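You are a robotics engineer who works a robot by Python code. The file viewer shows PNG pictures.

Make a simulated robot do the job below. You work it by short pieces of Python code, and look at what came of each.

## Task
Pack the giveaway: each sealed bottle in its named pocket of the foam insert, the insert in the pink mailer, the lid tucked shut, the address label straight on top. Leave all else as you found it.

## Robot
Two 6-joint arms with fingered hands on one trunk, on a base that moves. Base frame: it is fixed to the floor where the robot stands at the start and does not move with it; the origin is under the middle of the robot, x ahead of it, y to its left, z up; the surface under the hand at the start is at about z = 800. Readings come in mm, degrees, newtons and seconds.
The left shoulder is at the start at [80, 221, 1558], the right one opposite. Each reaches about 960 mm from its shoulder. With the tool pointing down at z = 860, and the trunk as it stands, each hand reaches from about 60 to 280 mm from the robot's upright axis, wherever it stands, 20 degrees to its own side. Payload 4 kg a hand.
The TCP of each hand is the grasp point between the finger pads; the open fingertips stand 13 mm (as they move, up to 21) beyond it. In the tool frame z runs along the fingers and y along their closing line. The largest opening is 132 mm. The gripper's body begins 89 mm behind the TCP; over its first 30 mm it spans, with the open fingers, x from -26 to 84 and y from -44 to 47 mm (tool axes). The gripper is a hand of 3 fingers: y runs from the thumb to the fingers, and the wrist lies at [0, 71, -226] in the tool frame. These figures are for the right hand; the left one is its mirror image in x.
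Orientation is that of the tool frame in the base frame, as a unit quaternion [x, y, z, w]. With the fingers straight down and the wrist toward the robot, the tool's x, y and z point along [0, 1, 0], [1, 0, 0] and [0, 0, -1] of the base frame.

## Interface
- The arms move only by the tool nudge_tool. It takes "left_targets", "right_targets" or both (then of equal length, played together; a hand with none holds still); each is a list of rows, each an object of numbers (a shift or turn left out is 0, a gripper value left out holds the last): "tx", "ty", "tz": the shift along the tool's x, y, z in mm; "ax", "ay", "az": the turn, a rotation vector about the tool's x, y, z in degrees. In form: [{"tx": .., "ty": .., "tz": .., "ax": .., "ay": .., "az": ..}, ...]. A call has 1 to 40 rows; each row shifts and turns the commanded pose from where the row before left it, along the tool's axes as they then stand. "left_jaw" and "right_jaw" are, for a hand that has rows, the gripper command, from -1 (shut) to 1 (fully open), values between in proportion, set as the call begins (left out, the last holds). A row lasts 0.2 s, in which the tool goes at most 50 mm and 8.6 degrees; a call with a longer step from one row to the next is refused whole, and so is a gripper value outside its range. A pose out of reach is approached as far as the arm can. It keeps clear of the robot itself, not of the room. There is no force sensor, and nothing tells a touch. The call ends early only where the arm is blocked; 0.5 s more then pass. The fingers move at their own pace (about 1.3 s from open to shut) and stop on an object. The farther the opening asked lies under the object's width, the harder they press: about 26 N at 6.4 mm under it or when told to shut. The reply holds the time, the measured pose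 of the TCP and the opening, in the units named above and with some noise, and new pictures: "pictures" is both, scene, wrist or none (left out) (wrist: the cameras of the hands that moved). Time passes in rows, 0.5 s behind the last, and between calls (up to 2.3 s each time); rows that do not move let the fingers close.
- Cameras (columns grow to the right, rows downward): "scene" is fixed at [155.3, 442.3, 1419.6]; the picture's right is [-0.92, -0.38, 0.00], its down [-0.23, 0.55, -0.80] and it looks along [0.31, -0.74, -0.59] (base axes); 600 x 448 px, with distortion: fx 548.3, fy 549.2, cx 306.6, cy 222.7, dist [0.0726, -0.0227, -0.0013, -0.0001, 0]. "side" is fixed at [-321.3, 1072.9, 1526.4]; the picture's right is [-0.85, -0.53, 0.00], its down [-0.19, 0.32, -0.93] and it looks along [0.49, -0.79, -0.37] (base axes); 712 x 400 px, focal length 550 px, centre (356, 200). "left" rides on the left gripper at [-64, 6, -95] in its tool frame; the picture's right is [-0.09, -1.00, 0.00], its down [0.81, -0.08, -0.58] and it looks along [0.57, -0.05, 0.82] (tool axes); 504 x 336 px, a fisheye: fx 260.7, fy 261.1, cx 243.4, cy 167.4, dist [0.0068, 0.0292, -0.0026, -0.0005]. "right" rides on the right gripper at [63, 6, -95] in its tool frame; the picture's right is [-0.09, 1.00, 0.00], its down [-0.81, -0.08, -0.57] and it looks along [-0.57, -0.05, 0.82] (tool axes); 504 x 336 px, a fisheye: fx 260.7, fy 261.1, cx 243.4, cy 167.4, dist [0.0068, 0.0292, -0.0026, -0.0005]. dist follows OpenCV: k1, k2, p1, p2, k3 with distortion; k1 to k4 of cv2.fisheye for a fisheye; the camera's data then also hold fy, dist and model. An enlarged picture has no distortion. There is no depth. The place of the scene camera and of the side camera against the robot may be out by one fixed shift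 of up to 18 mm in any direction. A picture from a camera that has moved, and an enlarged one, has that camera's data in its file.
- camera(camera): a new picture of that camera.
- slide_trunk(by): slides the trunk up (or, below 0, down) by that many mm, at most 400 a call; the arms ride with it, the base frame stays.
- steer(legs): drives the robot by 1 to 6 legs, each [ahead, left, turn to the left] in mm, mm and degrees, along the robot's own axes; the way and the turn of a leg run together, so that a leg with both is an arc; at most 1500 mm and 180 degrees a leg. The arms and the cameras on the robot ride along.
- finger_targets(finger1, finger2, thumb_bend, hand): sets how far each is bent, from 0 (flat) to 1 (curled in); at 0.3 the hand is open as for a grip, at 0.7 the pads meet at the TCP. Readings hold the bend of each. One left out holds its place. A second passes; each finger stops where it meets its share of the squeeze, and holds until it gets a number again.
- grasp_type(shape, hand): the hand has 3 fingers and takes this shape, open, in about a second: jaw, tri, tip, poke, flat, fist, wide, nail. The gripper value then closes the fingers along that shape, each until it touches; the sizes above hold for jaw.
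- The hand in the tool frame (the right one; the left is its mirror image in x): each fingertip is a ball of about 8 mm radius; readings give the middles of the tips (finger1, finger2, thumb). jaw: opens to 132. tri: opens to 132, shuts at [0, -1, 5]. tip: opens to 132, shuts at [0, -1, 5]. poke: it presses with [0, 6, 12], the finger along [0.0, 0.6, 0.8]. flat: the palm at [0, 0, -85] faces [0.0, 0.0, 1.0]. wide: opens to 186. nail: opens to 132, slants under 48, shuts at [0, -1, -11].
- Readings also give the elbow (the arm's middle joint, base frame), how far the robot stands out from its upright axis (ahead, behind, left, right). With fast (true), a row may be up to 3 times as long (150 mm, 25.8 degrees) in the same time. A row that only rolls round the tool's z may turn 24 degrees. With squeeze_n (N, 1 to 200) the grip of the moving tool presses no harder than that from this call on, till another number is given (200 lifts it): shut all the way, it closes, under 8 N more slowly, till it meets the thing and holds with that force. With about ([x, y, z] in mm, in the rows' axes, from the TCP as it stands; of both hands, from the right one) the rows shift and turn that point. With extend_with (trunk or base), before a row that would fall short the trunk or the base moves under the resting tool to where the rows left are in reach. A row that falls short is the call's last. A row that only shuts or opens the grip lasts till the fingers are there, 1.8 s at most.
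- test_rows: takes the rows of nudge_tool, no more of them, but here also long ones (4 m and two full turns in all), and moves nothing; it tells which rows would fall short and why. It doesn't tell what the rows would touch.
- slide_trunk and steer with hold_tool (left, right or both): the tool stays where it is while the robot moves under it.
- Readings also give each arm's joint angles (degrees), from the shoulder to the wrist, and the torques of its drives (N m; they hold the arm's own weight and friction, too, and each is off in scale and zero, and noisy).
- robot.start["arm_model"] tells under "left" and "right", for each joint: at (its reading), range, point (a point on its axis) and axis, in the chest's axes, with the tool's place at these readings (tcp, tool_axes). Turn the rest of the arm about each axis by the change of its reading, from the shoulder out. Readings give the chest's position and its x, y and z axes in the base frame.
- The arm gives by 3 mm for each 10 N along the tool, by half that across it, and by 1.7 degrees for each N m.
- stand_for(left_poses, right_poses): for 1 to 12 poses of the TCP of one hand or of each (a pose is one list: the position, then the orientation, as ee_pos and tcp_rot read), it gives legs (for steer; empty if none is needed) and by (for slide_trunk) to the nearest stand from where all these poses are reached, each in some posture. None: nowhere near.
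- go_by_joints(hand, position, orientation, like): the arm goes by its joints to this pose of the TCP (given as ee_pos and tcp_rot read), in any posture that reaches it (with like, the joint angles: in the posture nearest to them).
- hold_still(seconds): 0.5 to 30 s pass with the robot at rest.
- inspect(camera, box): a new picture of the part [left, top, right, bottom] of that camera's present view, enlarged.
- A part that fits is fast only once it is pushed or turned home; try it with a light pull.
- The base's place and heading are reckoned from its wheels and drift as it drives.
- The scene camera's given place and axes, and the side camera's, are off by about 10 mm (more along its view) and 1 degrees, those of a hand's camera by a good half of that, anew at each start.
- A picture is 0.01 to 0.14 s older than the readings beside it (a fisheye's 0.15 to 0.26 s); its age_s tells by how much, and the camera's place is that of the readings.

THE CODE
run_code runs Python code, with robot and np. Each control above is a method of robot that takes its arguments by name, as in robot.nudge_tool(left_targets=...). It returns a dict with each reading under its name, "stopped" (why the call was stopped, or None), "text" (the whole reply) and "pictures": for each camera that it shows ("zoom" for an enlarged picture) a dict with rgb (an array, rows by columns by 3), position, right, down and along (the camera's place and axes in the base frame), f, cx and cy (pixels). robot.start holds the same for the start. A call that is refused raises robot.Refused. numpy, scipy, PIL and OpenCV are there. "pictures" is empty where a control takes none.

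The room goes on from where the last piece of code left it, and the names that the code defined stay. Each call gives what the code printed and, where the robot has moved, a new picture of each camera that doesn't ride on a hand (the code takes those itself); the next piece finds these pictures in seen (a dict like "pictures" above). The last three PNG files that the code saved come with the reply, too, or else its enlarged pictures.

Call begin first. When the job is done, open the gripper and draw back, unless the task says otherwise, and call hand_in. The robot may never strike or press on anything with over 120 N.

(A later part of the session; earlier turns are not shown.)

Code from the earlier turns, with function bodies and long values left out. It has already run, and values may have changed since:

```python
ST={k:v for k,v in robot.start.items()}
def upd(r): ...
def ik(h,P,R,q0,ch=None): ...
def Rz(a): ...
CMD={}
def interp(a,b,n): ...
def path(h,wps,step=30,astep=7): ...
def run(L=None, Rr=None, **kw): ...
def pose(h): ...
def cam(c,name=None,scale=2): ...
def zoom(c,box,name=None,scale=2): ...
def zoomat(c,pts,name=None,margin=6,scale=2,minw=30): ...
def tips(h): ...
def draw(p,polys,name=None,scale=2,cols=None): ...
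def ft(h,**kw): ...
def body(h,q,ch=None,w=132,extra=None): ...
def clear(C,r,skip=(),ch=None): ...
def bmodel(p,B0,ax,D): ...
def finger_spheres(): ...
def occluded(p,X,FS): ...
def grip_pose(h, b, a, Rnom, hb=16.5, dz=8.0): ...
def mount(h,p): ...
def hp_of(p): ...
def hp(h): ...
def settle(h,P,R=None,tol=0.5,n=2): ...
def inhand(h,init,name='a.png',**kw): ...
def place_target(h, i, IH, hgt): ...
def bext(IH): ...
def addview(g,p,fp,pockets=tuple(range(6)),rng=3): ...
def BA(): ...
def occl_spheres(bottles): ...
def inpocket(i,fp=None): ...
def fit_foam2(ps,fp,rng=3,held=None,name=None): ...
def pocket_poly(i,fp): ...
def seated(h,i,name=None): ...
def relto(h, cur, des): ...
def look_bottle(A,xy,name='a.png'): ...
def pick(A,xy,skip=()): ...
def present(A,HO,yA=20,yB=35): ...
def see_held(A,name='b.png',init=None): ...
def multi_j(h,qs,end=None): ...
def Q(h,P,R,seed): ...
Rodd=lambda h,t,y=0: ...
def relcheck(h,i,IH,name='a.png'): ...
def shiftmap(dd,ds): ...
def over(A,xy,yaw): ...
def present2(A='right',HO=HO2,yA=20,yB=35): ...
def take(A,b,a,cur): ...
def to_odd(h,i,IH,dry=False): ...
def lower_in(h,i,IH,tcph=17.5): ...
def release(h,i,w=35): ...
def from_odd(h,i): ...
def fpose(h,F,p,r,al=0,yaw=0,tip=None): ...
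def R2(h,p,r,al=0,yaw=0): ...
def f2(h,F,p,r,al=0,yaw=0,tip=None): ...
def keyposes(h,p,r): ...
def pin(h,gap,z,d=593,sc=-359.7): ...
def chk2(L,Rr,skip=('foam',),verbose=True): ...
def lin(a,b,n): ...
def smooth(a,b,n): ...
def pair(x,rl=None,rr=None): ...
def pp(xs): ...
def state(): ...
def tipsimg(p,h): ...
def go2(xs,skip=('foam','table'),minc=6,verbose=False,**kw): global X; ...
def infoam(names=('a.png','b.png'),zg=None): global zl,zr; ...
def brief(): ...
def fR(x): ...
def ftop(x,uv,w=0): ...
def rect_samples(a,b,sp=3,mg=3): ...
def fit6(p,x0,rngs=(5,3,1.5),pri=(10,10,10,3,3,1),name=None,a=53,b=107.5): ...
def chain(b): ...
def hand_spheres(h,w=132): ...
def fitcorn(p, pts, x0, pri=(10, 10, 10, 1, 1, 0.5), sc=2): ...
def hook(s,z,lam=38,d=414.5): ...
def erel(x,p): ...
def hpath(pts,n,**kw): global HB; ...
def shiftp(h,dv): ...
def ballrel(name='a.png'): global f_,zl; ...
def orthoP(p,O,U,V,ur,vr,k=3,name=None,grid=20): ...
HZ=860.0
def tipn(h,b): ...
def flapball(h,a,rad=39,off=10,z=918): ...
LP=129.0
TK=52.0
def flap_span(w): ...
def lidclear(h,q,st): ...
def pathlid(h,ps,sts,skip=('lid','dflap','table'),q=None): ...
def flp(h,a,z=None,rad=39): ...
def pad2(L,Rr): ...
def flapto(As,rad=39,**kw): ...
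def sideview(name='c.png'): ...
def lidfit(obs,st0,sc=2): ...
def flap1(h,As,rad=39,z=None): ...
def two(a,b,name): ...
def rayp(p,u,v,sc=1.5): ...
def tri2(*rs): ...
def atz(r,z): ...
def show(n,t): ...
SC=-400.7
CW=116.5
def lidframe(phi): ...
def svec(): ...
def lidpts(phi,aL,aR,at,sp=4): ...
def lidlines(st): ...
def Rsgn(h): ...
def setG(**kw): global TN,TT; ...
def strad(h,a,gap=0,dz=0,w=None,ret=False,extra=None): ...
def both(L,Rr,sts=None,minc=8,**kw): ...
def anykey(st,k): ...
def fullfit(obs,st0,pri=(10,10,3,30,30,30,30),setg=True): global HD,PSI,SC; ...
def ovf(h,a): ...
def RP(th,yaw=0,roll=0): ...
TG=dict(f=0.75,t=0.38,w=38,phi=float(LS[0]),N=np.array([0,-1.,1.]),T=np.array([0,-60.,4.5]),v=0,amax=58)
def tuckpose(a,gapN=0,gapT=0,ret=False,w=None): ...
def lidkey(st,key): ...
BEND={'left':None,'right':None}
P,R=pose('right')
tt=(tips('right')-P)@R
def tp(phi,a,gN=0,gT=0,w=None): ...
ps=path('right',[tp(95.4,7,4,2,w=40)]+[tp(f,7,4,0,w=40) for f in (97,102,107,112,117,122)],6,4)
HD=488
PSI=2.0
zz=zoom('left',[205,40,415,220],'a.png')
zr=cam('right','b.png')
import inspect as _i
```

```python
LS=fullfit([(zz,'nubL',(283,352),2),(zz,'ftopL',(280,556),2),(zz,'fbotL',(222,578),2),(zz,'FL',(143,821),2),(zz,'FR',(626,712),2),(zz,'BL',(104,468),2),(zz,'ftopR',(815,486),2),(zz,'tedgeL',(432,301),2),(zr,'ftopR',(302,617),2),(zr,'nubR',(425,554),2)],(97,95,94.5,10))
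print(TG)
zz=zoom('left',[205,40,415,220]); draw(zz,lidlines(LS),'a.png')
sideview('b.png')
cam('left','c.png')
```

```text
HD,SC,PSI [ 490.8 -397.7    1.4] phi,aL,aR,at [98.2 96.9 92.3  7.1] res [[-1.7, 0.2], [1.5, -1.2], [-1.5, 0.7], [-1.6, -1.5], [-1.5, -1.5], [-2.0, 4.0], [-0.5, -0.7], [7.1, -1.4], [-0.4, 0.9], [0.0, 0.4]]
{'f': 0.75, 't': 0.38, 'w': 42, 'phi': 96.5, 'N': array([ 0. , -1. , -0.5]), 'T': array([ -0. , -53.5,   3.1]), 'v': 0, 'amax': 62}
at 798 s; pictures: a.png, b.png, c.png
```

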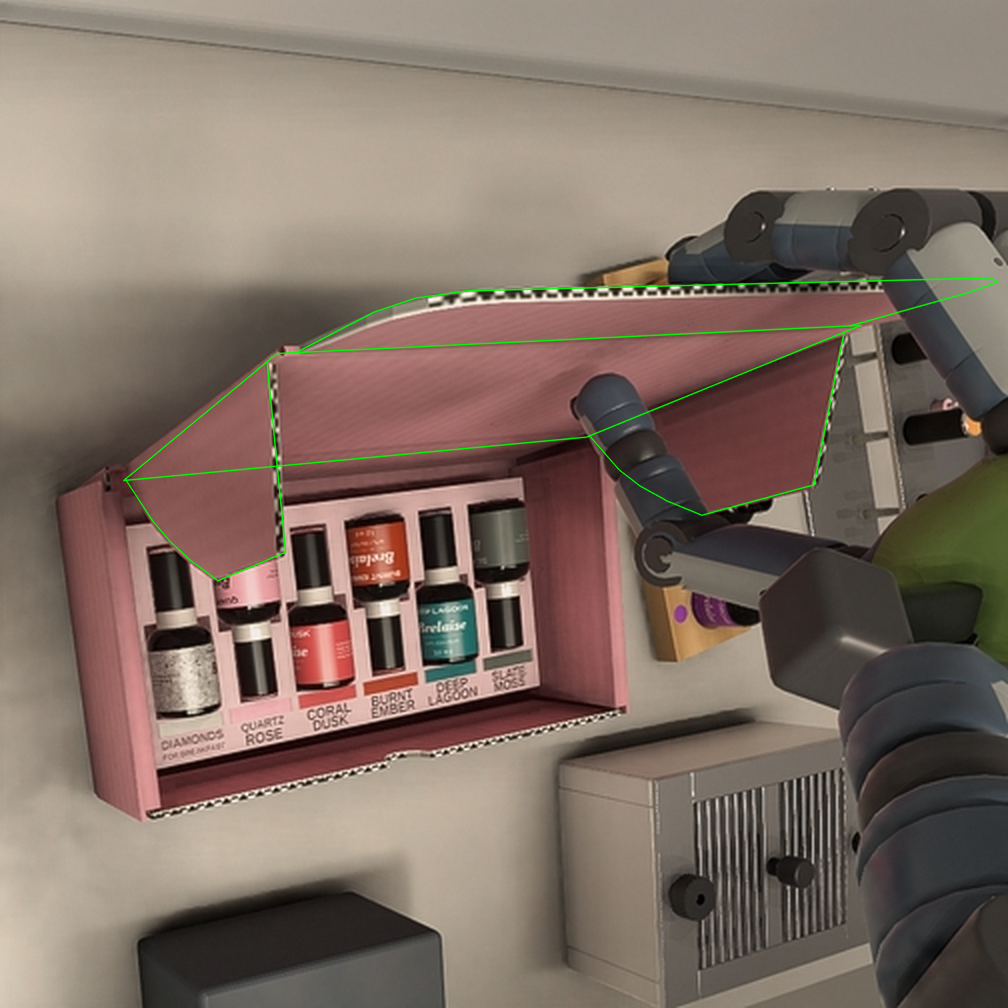

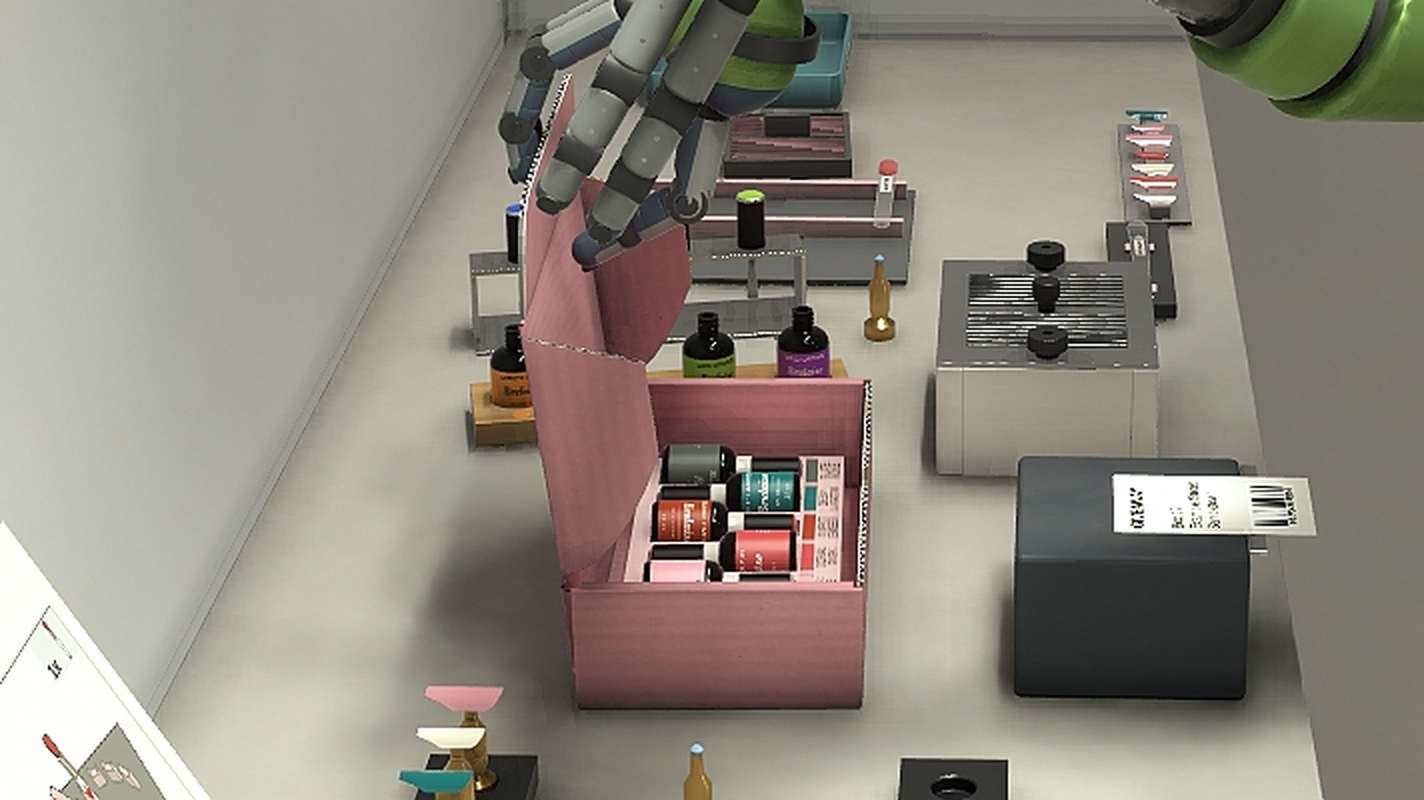

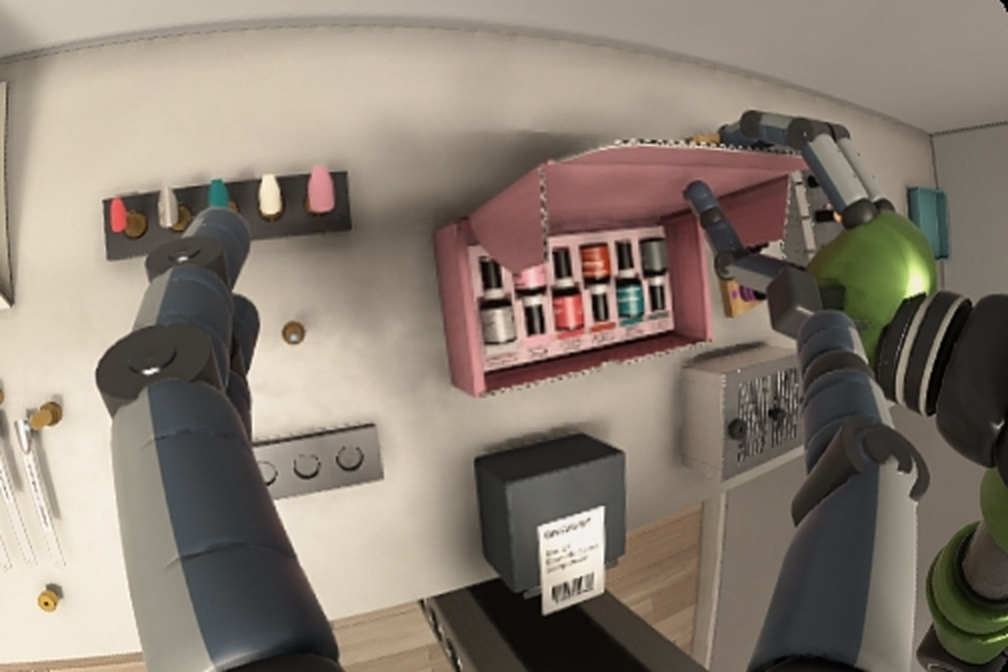

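```python
def boxpt(dd,v,z): return np.array([HD,SC,0])+Rz(PSI)@np.array([dd,v,z])
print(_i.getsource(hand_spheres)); print(BEND)
BEND={'left':(0.4,0.4,0.5),'right':None} if isinstance(BEND,dict) else BEND
print(type(BEND))
print(chain(0.4),chain(0.5))
for a in (7,30,60,80,100):
    TG['phi']=96; print(a,np.round(tuckpose(a,ret=True),1), np.round(tuckpose(a)[0]))
```

```text
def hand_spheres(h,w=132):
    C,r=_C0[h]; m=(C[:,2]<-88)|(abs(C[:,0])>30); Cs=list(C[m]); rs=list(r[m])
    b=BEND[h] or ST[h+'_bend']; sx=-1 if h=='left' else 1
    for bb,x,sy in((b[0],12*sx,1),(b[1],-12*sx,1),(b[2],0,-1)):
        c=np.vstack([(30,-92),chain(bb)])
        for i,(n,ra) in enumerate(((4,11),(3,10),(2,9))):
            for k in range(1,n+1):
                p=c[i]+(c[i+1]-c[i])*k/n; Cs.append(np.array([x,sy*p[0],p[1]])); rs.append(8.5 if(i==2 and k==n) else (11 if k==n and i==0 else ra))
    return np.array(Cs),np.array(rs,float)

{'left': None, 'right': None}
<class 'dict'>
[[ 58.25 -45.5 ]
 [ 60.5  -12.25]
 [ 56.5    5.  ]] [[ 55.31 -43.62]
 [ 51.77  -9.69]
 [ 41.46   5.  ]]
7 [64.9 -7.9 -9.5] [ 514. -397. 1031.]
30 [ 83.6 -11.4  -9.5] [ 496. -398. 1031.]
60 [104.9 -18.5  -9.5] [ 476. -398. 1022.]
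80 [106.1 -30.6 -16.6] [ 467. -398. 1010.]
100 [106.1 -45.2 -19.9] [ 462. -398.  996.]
at 798 s; pictures: none, as the robot has not moved
```

```python
print(ST['right_fingertips'])
TG['phi']=96
def dmin2(ql,qr):
    B=[body('left',ql),body('right',qr)]
    D=np.linalg.norm(B[0][0][:,None]-B[1][0][None],axis=2)-B[0][1][:,None]-B[1][1][None]; return D.min()
qrs=[];q=np.array(ST['right_joint angles'],float)
for a in (10,30,45,60,80,100):
    P,R=tuckpose(a); q,e=ik('right',P,R,q); qrs.append(q); c=lidclear('right',q,(96,96,93,a)); c.update(clear(*body('right',q),skip=('lid','dflap','table','box','foam')))
    print(a,round(e,1),np.round(q),{k:round(v) for k,v in sorted(c.items(),key=lambda kv:kv[1])[:5]})
BEND={'left':(0.4,0.4,0.6),'right':None}
for r in (35,45,55,65):
  for p in (0,10,20):
    P,R=f2('left',boxpt(-85,127,868),p,r,0,PSI,tip=(0,56.5,5))
    q=np.array(ST['left_joint angles'],float)
    for PP,RR in interp(CMD['left'],(P,R),8): q,e=ik('left',PP,RR,q)
    c=lidclear('left',q,(96,96,93,60)); c.update(clear(*body('left',q),skip=('lid','dflap','table','box','foam')))
    print(r,p,round(e,1),np.round(q),{k:round(v) for k,v in sorted(c.items(),key=lambda kv:kv[1])[:3]},[round(dmin2(q,qq)) for qq in qrs])
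```

```text
[[12.0, -1.4, -1.0], [-12.0, -0.6, 0.0], [-0.1, -54.3, 4.0]]
10 0.0 [-43. -10.   0. 110. -18. -80.  41.] {'panel': -3, 'tuck': -1, 'fL': 102, 'fR': 104, 'wall': 169}
30 0.0 [-49. -15.   0. 106. -35. -63.  57.] {'panel': -2, 'tuck': 2, 'fL': 96, 'fR': 102, 'printer': 132}
45 0.0 [-54. -16.   0.  98. -52. -55.  73.] {'panel': -1, 'tuck': 2, 'fL': 88, 'fR': 102, 'printer': 106}
60 0.0 [-56. -15.   0.  89. -70. -52.  91.] {'panel': -1, 'tuck': 2, 'printer': 81, 'fL': 83, 'fR': 101}
80 0.0 [-58. -15.   0.  86. -74. -53.  96.] {'tuck': 3, 'panel': 6, 'printer': 65, 'fL': 87, 'fR': 100}
100 0.0 [-59. -15.   0.  83. -76. -53. 100.] {'tuck': 3, 'panel': 9, 'printer': 50, 'fL': 90, 'fR': 96}
35 0 0.0 [  8.  -9.   0.  87.  74. -94.  76.] {'fL': 24, 'tuck': 25, 'panel': 29} [51, 33, 27, 20, 23, 26]
35 10 0.0 [  9. -14.   0.  90.  74. -92.  66.] {'tuck': 27, 'fL': 35, 'panel': 47} [56, 32, 21, 6, 7, 9]
35 20 0.0 [ 10. -17.   0.  92.  75. -90.  54.] {'tuck': 37, 'fL': 41, 'panel': 65} [69, 39, 23, 3, -5, -8]
45 0 0.0 [  14.   -7.    0.   80.   81. -100.   72.] {'fL': 37, 'tuck': 43, 'panel': 46} [70, 50, 34, 21, 25, 28]
45 10 0.0 [  15.  -10.    0.   83.   81. -101.   61.] {'fL': 41, 'tuck': 49, 'panel': 59} [75, 48, 27, 9, 8, 11]
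45 20 0.0 [  16.  -14.    0.   84.   81. -101.   49.] {'fL': 41, 'tuck': 54, 'panel': 65} [85, 55, 29, 6, -2, -4]
55 0 0.0 [  18.   -3.    0.   70.   88. -107.   67.] {'fL': 36, 'tuck': 54, 'panel': 64} [78, 52, 37, 28, 30, 31]
55 10 0.0 [  19.   -6.    0.   73.   87. -109.   57.] {'fL': 41, 'panel': 65, 'tuck': 70} [82, 51, 31, 17, 17, 16]
55 20 0.0 [  21.   -9.    0.   74.   85. -111.   46.] {'fL': 41, 'panel': 65, 'tuck': 73} [92, 57, 33, 14, 9, 5]
65 0 0.0 [  21.    1.    0.   58.   93. -114.   63.] {'fL': 35, 'gold': 52, 'tuck': 56} [84, 61, 47, 35, 34, 35]
65 10 10.1 [  21.   -2.    0.   62.   92. -115.   53.] {'fL': 38, 'gold': 55, 'panel': 62} [83, 55, 37, 23, 22, 20]
65 20 21.3 [  20.   -5.    0.   65.   90. -115.   43.] {'fL': 35, 'gold': 56, 'panel': 61} [89, 55, 32, 15, 10, 7]
at 798 s; pictures: none, as the robot has not moved
```

```python
BEND={'left':None,'right':None}
ft('left',finger1=0.4,finger2=0.4,thumb_bend=0.55)
def LB(z,dd=-85,v=127): return f2('left',boxpt(dd,v,z),0,50,0,PSI,tip=(0,56.5,5))
L=path('left',[(np.array([410,-190,1040]),R2('left',10,42)),LB(920,v=140),LB(883)],step=25)
both(L,None,sts=tuple(LS),skip=('box','foam'))
state()
p=cam('left'); draw(p,lidlines(LS)+[[boxpt(0,129,860),boxpt(-132,129,860),boxpt(-132,121,860),boxpt(0,121,860)]],'a.png')
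zoomat('side',[[330,-240,790],[520,-240,790],[330,-400,930],[520,-400,930]],'b.png')
zoomat('scene',[[330,-240,790],[520,-240,790],[330,-400,930],[520,-400,930]],'c.png')
```

```text
{'finger1': 0.4, 'finger2': 0.4, 'thumb_bend': 0.55} [0.39, 0.4, 0.55] [[-10.9, 58.0, 6.2], [12.2, 58.2, 4.9], [-0.4, -35.5, 5.0]]
left ik 30.6 q [  16.   -6.    0.   79.   85. -104.   72.] {'box': (12, 12), 'fL': (34, 10), 'panel': (59, 12), 'tuck': (63, 12), 'printer': (79, 12), 'nails': (94, 12)}
Traceback (most recent call last):
  File "code179", line 5, in <module>
    both(L,None,sts=tuple(LS),skip=('box','foam'))
    ~~~~^^^^^^^^^^^^^^^^^^^^^^^^^^^^^^^^^^^^^^^^^^
  File "code155", line 16, in both
    ok,mc,dm=chk2(L,Rr,skip=('lid','dflap','table')+kw.pop('skip',()),verbose=False); assert ok and mc>minc and dm>8,(ok,mc,dm)
                                                                                             ^^^^^^^^^^^^^^^^^^^^^^^
AssertionError: (False, 78.56740457075578, np.float64(52.035963262947405))
at 800 s; pictures: scene, side
```

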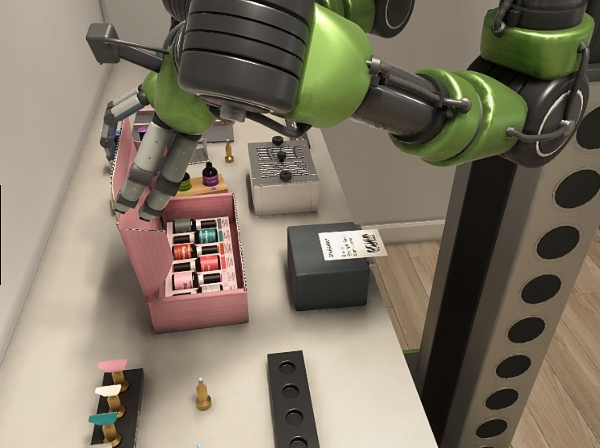

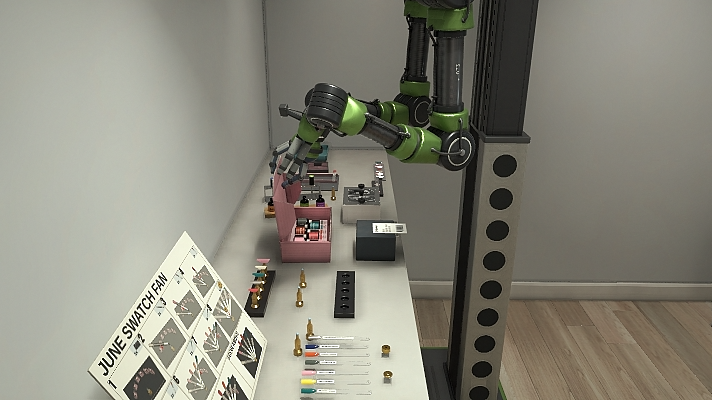

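```python
def LBr(z,r,p=0,dd=-85,v=127): return f2('left',boxpt(dd,v,z),p,r,0,PSI,tip=(0,57.5,5))
LB=lambda z,dd=-85,v=127: LBr(z,50,0,dd,v)
L=path('left',[(np.array([410,-215,1020]),R2('left',18,25)),LBr(925,38,6,v=150),LB(883)],step=25)
both(L,None,sts=tuple(LS),skip=('box','foam'))
state()
p=cam('left'); draw(p,lidlines(LS)+[[boxpt(0,129,860),boxpt(-132,129,860),boxpt(-132,121,860),boxpt(0,121,860)]],'a.png')
zoomat('side',[[330,-240,790],[520,-240,790],[330,-400,930],[520,-400,930]],'b.png')
zoomat('scene',[[330,-240,790],[520,-240,790],[330,-400,930],[520,-400,930]],'c.png')
```

```text
left ik 0.0 q [  16.   -6.    0.   79.   86. -104.   73.] {'box': (13, 10), 'fL': (36, 9), 'panel': (58, 10), 'tuck': (63, 10), 'printer': (78, 10), 'nails': (95, 10)}
left [0.4, 0.4, 0.55] [[416.5, -273.7, 881.4], [393.4, -273.1, 882.1], [407.3, -331.2, 952.7]] tq [-1.04, 5.49, 0.23, 7.04, 0.89, -0.21, -0.03]
right [0.75, 0.75, 0.44] [[517.7, -386.3, 1027.9], [519.6, -410.3, 1027.9], [490.7, -399.0, 982.3]] tq [0.45, 8.04, 0.43, 8.35, -0.35, 0.54, -0.06]
at 803 s; pictures: scene, side, a.png, b.png, c.png
```

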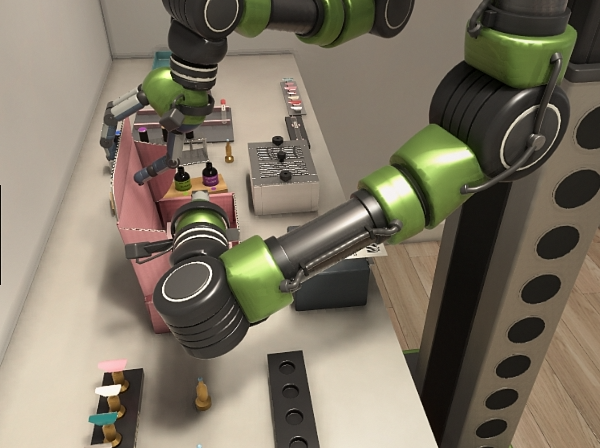

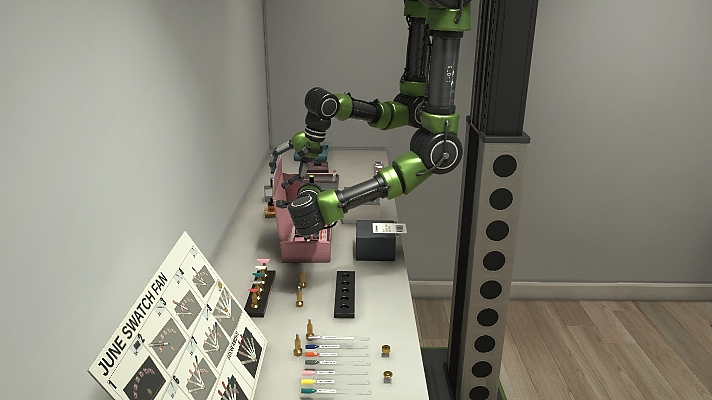

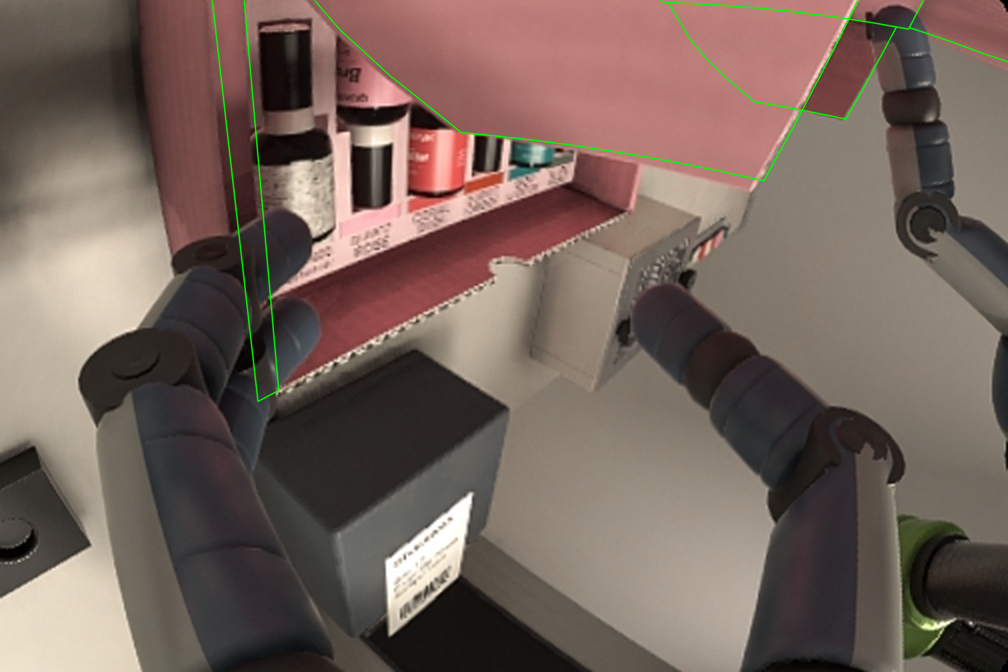

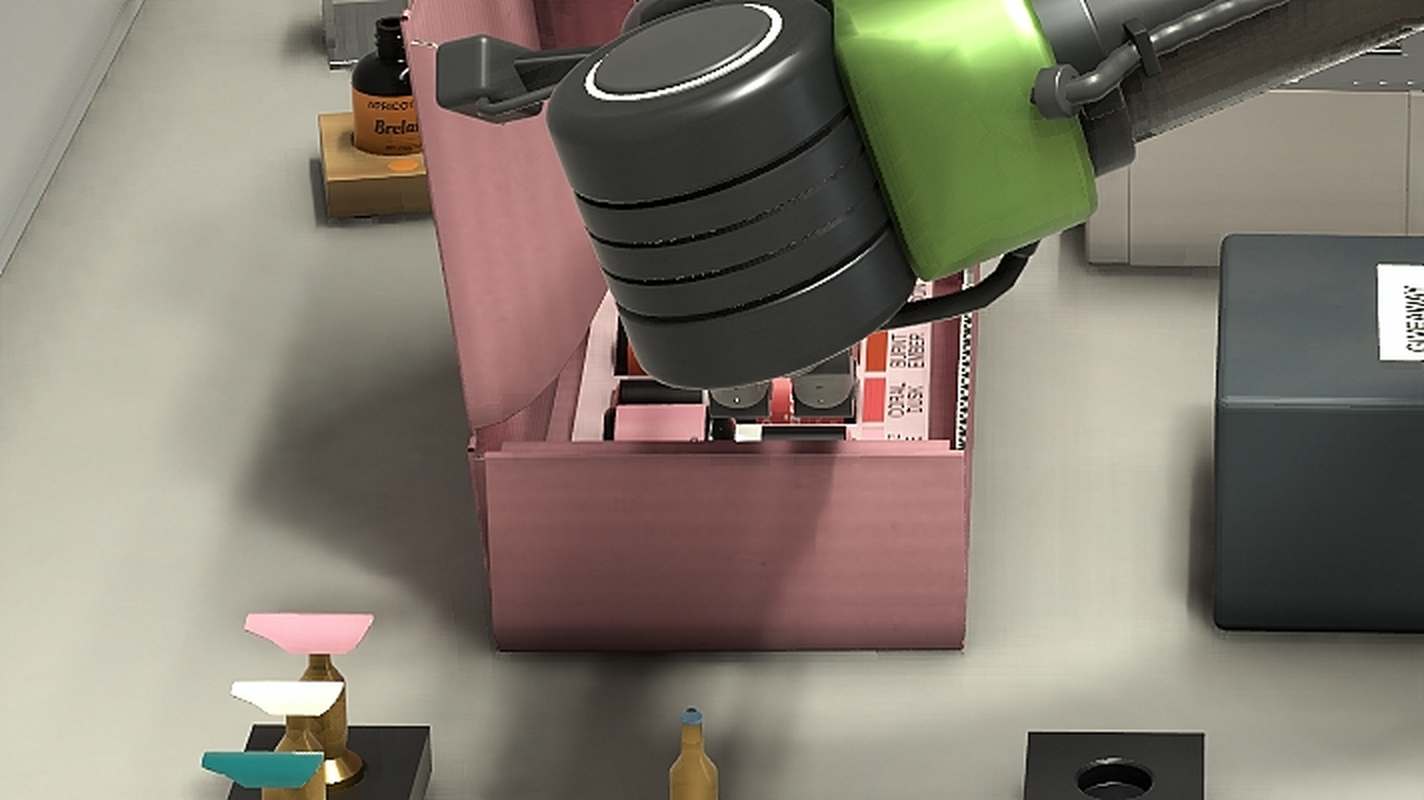

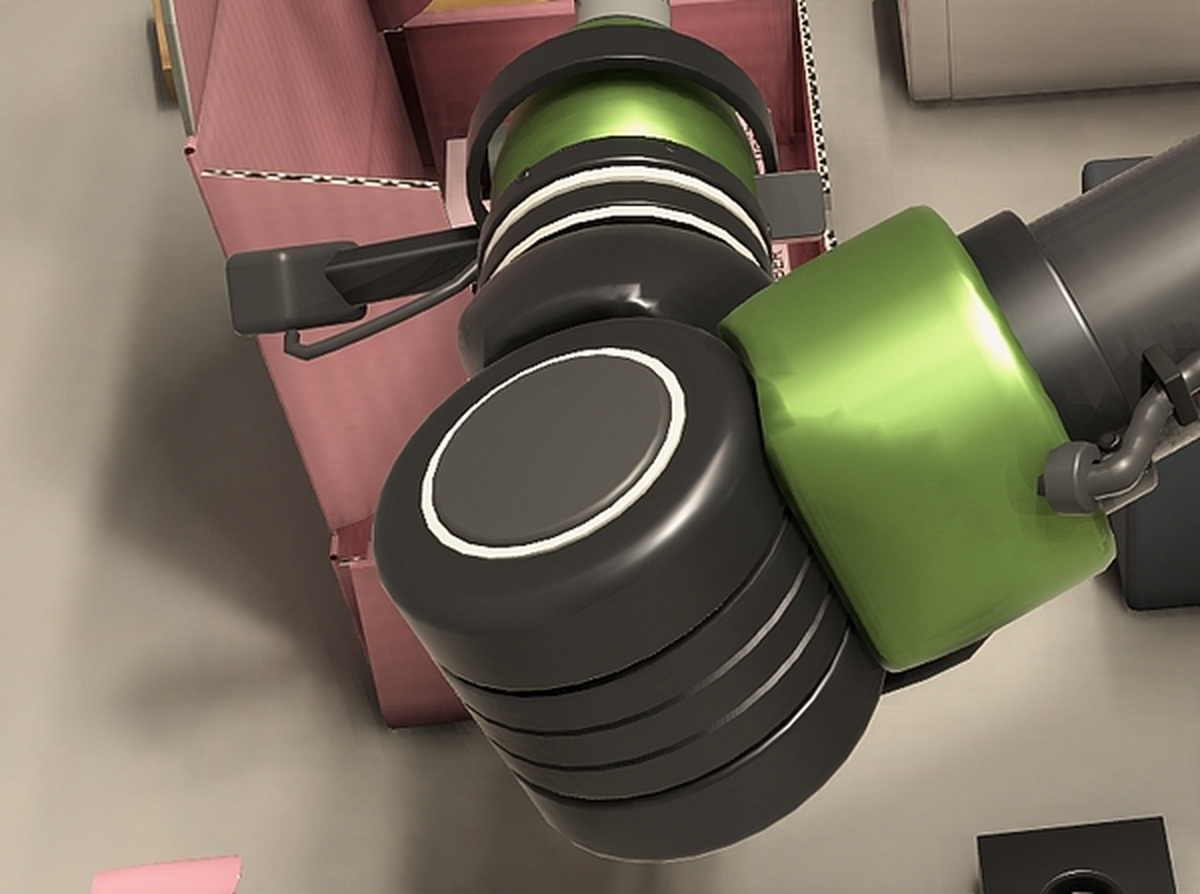

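```python
for z in (872,868,865.5,863):
    run(path('left',[LB(z)],step=5),None); upd(robot.hold_still(seconds=0.5))
    print(z,(pose('left')[0]-CMD['left'][0]).round(1),ST['left_bend'],np.round(tips('left')[:2],1).tolist(),ST['left_fingertips'][:2],ST['left_joint torques'])
p=cam('left'); draw(p,lidlines(LS)+[[boxpt(0,129,860),boxpt(-132,129,860),boxpt(-132,121,860),boxpt(0,121,860)]],'a.png')
```

```text
872 [ 1.7 -1.5 -0.1] [0.4, 0.4, 0.55] [[417.0, -273.8, 872.4], [392.2, -274.1, 871.5]] [[-12.6, 57.3, 4.5], [12.2, 58.2, 4.9]] [-0.94, 5.92, 0.08, 6.39, 0.91, -0.16, -0.05]
868 [ 1.4 -1.2  2. ] [0.4, 0.4, 0.55] [[416.4, -275.4, 871.2], [392.0, -273.8, 870.8]] [[-12.1, 55.6, 5.9], [12.2, 57.2, 4.5]] [-0.9, 4.26, -0.04, 4.08, -1.13, 0.53, -0.13]
865.5 [ 1.6 -0.5  5.8] [0.42, 0.41, 0.55] [[416.9, -276.6, 872.4], [392.6, -274.1, 873.0]] [[-12.4, 54.4, 7.5], [11.9, 55.9, 4.8]] [-1.34, 3.05, -0.04, 2.87, -1.45, 0.68, -0.18]
863 [1.4 1.3 4.3] [0.44, 0.43, 0.55] [[417.4, -275.9, 871.9], [392.8, -273.8, 872.5]] [[-13.0, 50.9, 6.4], [11.5, 52.2, 4.0]] [-1.66, 3.0, 0.2, 2.89, -0.85, 0.53, -0.19]
at 809 s; pictures: scene, side, a.png
```

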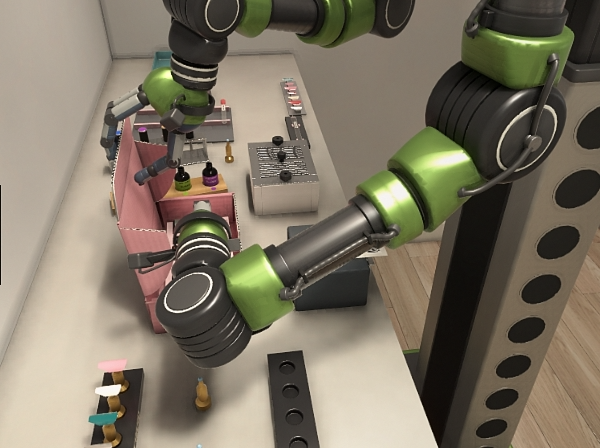

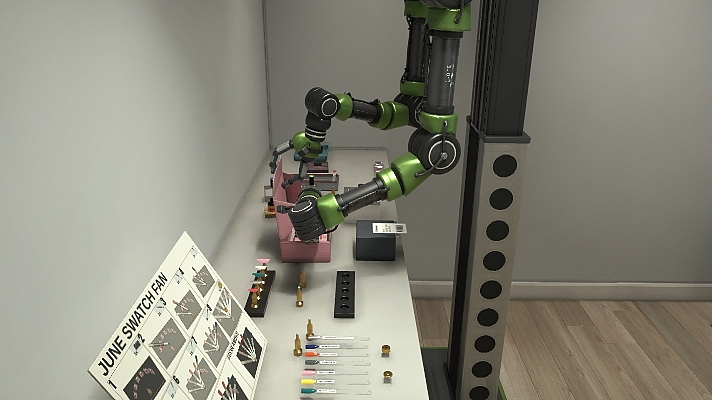

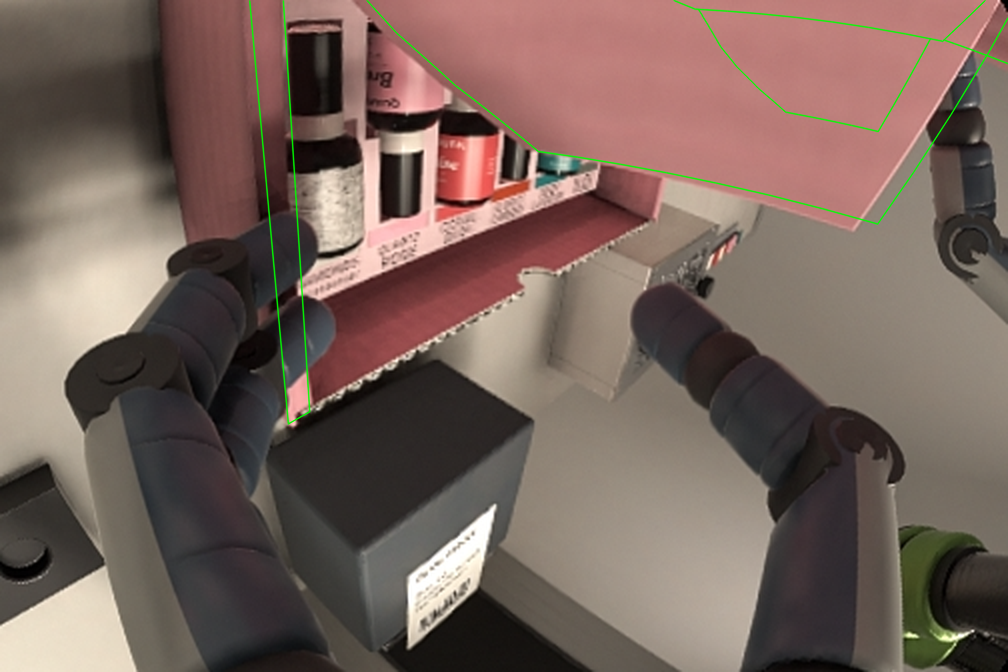

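```python
def foldto(a0,a1,phi=97,n=None):
    n=n or max(2,int(abs(a1-a0)/5))
    wps=[tp(phi,a,0,0,w=42) for a in np.linspace(a0,a1,n+1)[1:]]
    Rr=path('right',wps,step=8,astep=5)
    both(None,Rr,skip=('box','foam'))
    print((pose('right')[0]-CMD['right'][0]).round(1)); state()
foldto(5,45)
zs=sideview('b.png'); draw(zs,lidlines((97,96,93,45)),'b.png')
p=cam('right'); draw(p,lidlines((97,96,93,45)),'a.png')
zc=zoomat('scene',[[430,-270,900],[540,-270,900],[430,-520,1060],[540,-520,1060]]); draw(zc,lidlines((97,96,93,45)),'c.png')
```

```text
[-3.  -0.8  0.9]
left [0.43, 0.43, 0.55] [[415.4, -278.3, 870.4], [391.9, -277.0, 871.7], [404.9, -331.5, 938.3]] tq [-1.84, 1.87, 0.15, 2.58, -1.56, 0.74, -0.16]
right [0.74, 0.73, 0.43] [[486.6, -386.7, 1029.6], [486.0, -411.4, 1032.8], [492.8, -397.9, 976.0]] tq [2.0, 4.7, 0.32, 7.0, -0.96, 0.37, -0.06]
at 812 s; pictures: scene, side, b.png, a.png, c.png
```

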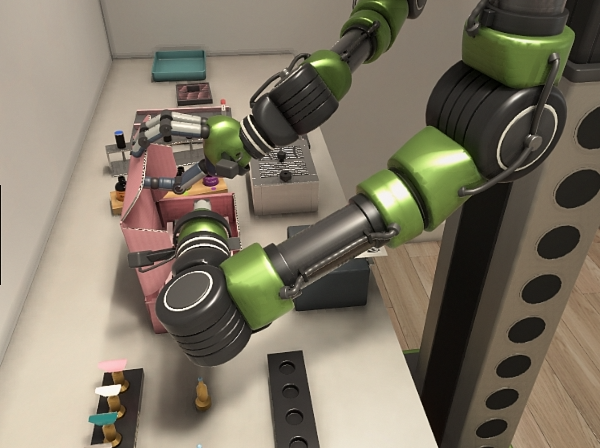

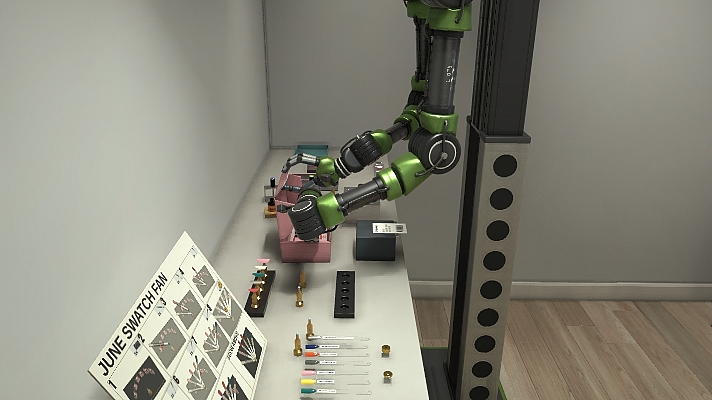

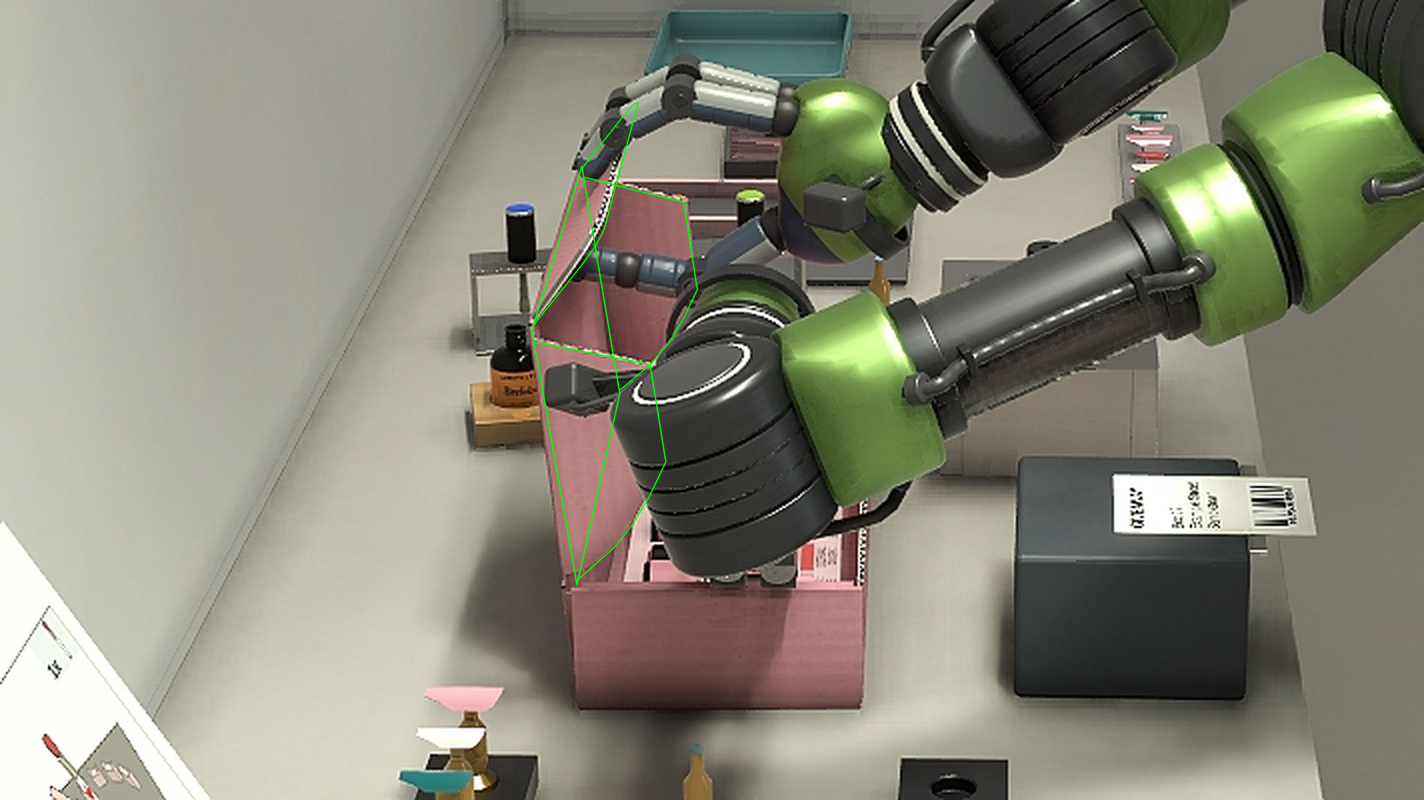

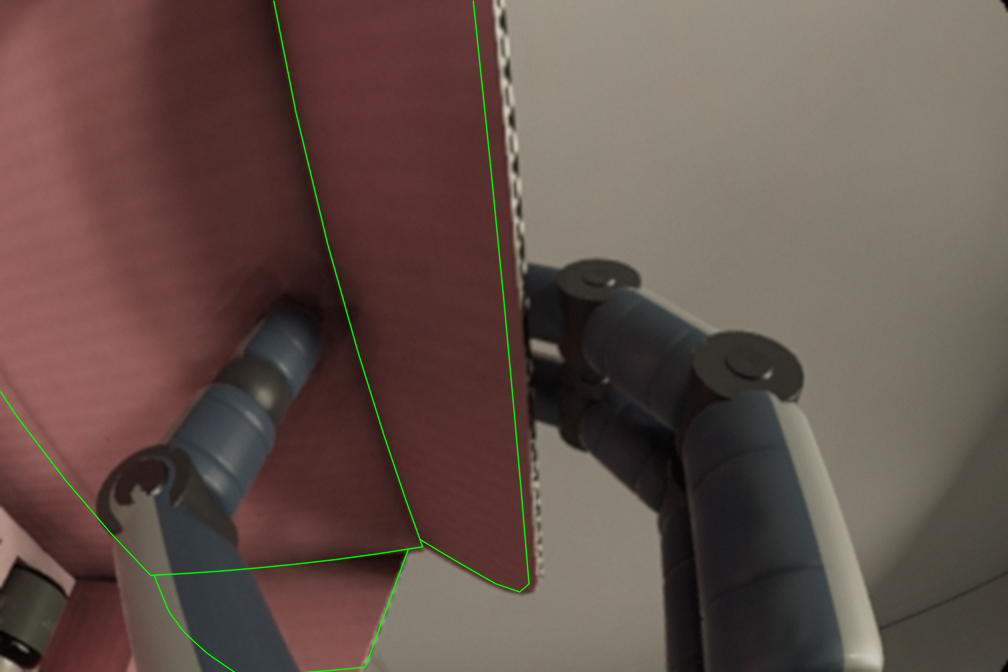

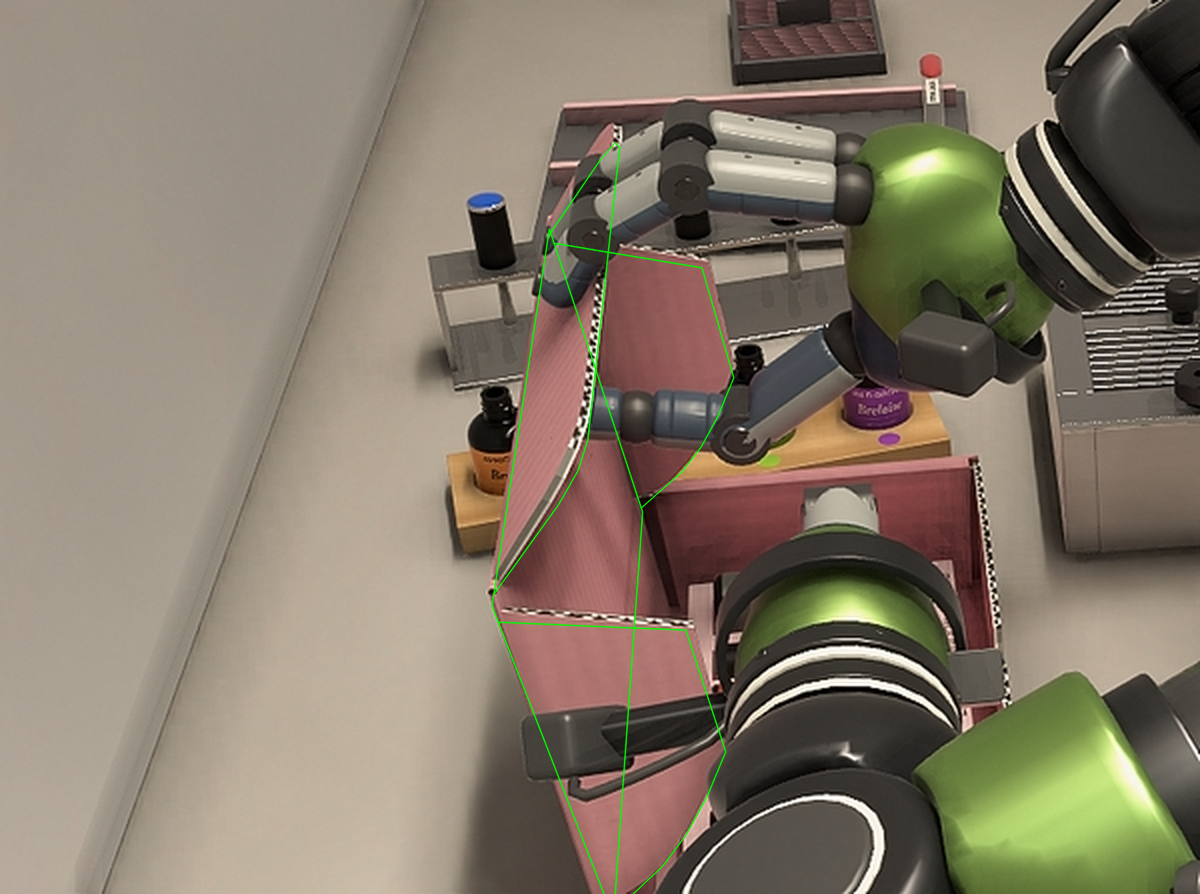

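```python
run(path('left',[LB(863.5,v=128.5)],step=5),None)
def look3(st):
    zs=sideview(None); draw(zs,lidlines(st),'b.png')
    p=cam('right'); draw(p,lidlines(st),'a.png')
    zc=zoomat('scene',[[350,-250,800],[540,-250,800],[430,-520,1060],[540,-520,1060]]); draw(zc,lidlines(st),'c.png')
    return p,zs,zc
foldto(45,75)
pr,zs,zc=look3((97,96,93,70))
```

```text
[-0.1 -0.5 -0.5]
left [0.43, 0.43, 0.55] [[415.4, -277.7, 870.5], [391.9, -276.4, 871.8], [404.8, -330.9, 938.4]] tq [-0.76, 1.16, -0.15, 1.88, -1.89, 0.81, -0.05]
right [0.72, 0.72, 0.44] [[472.3, -386.1, 1017.1], [471.8, -410.6, 1017.6], [488.2, -398.1, 963.4]] tq [1.82, 4.16, 0.51, 6.1, -0.54, -0.03, -0.07]
at 815 s; pictures: scene, side, b.png, a.png, c.png
```

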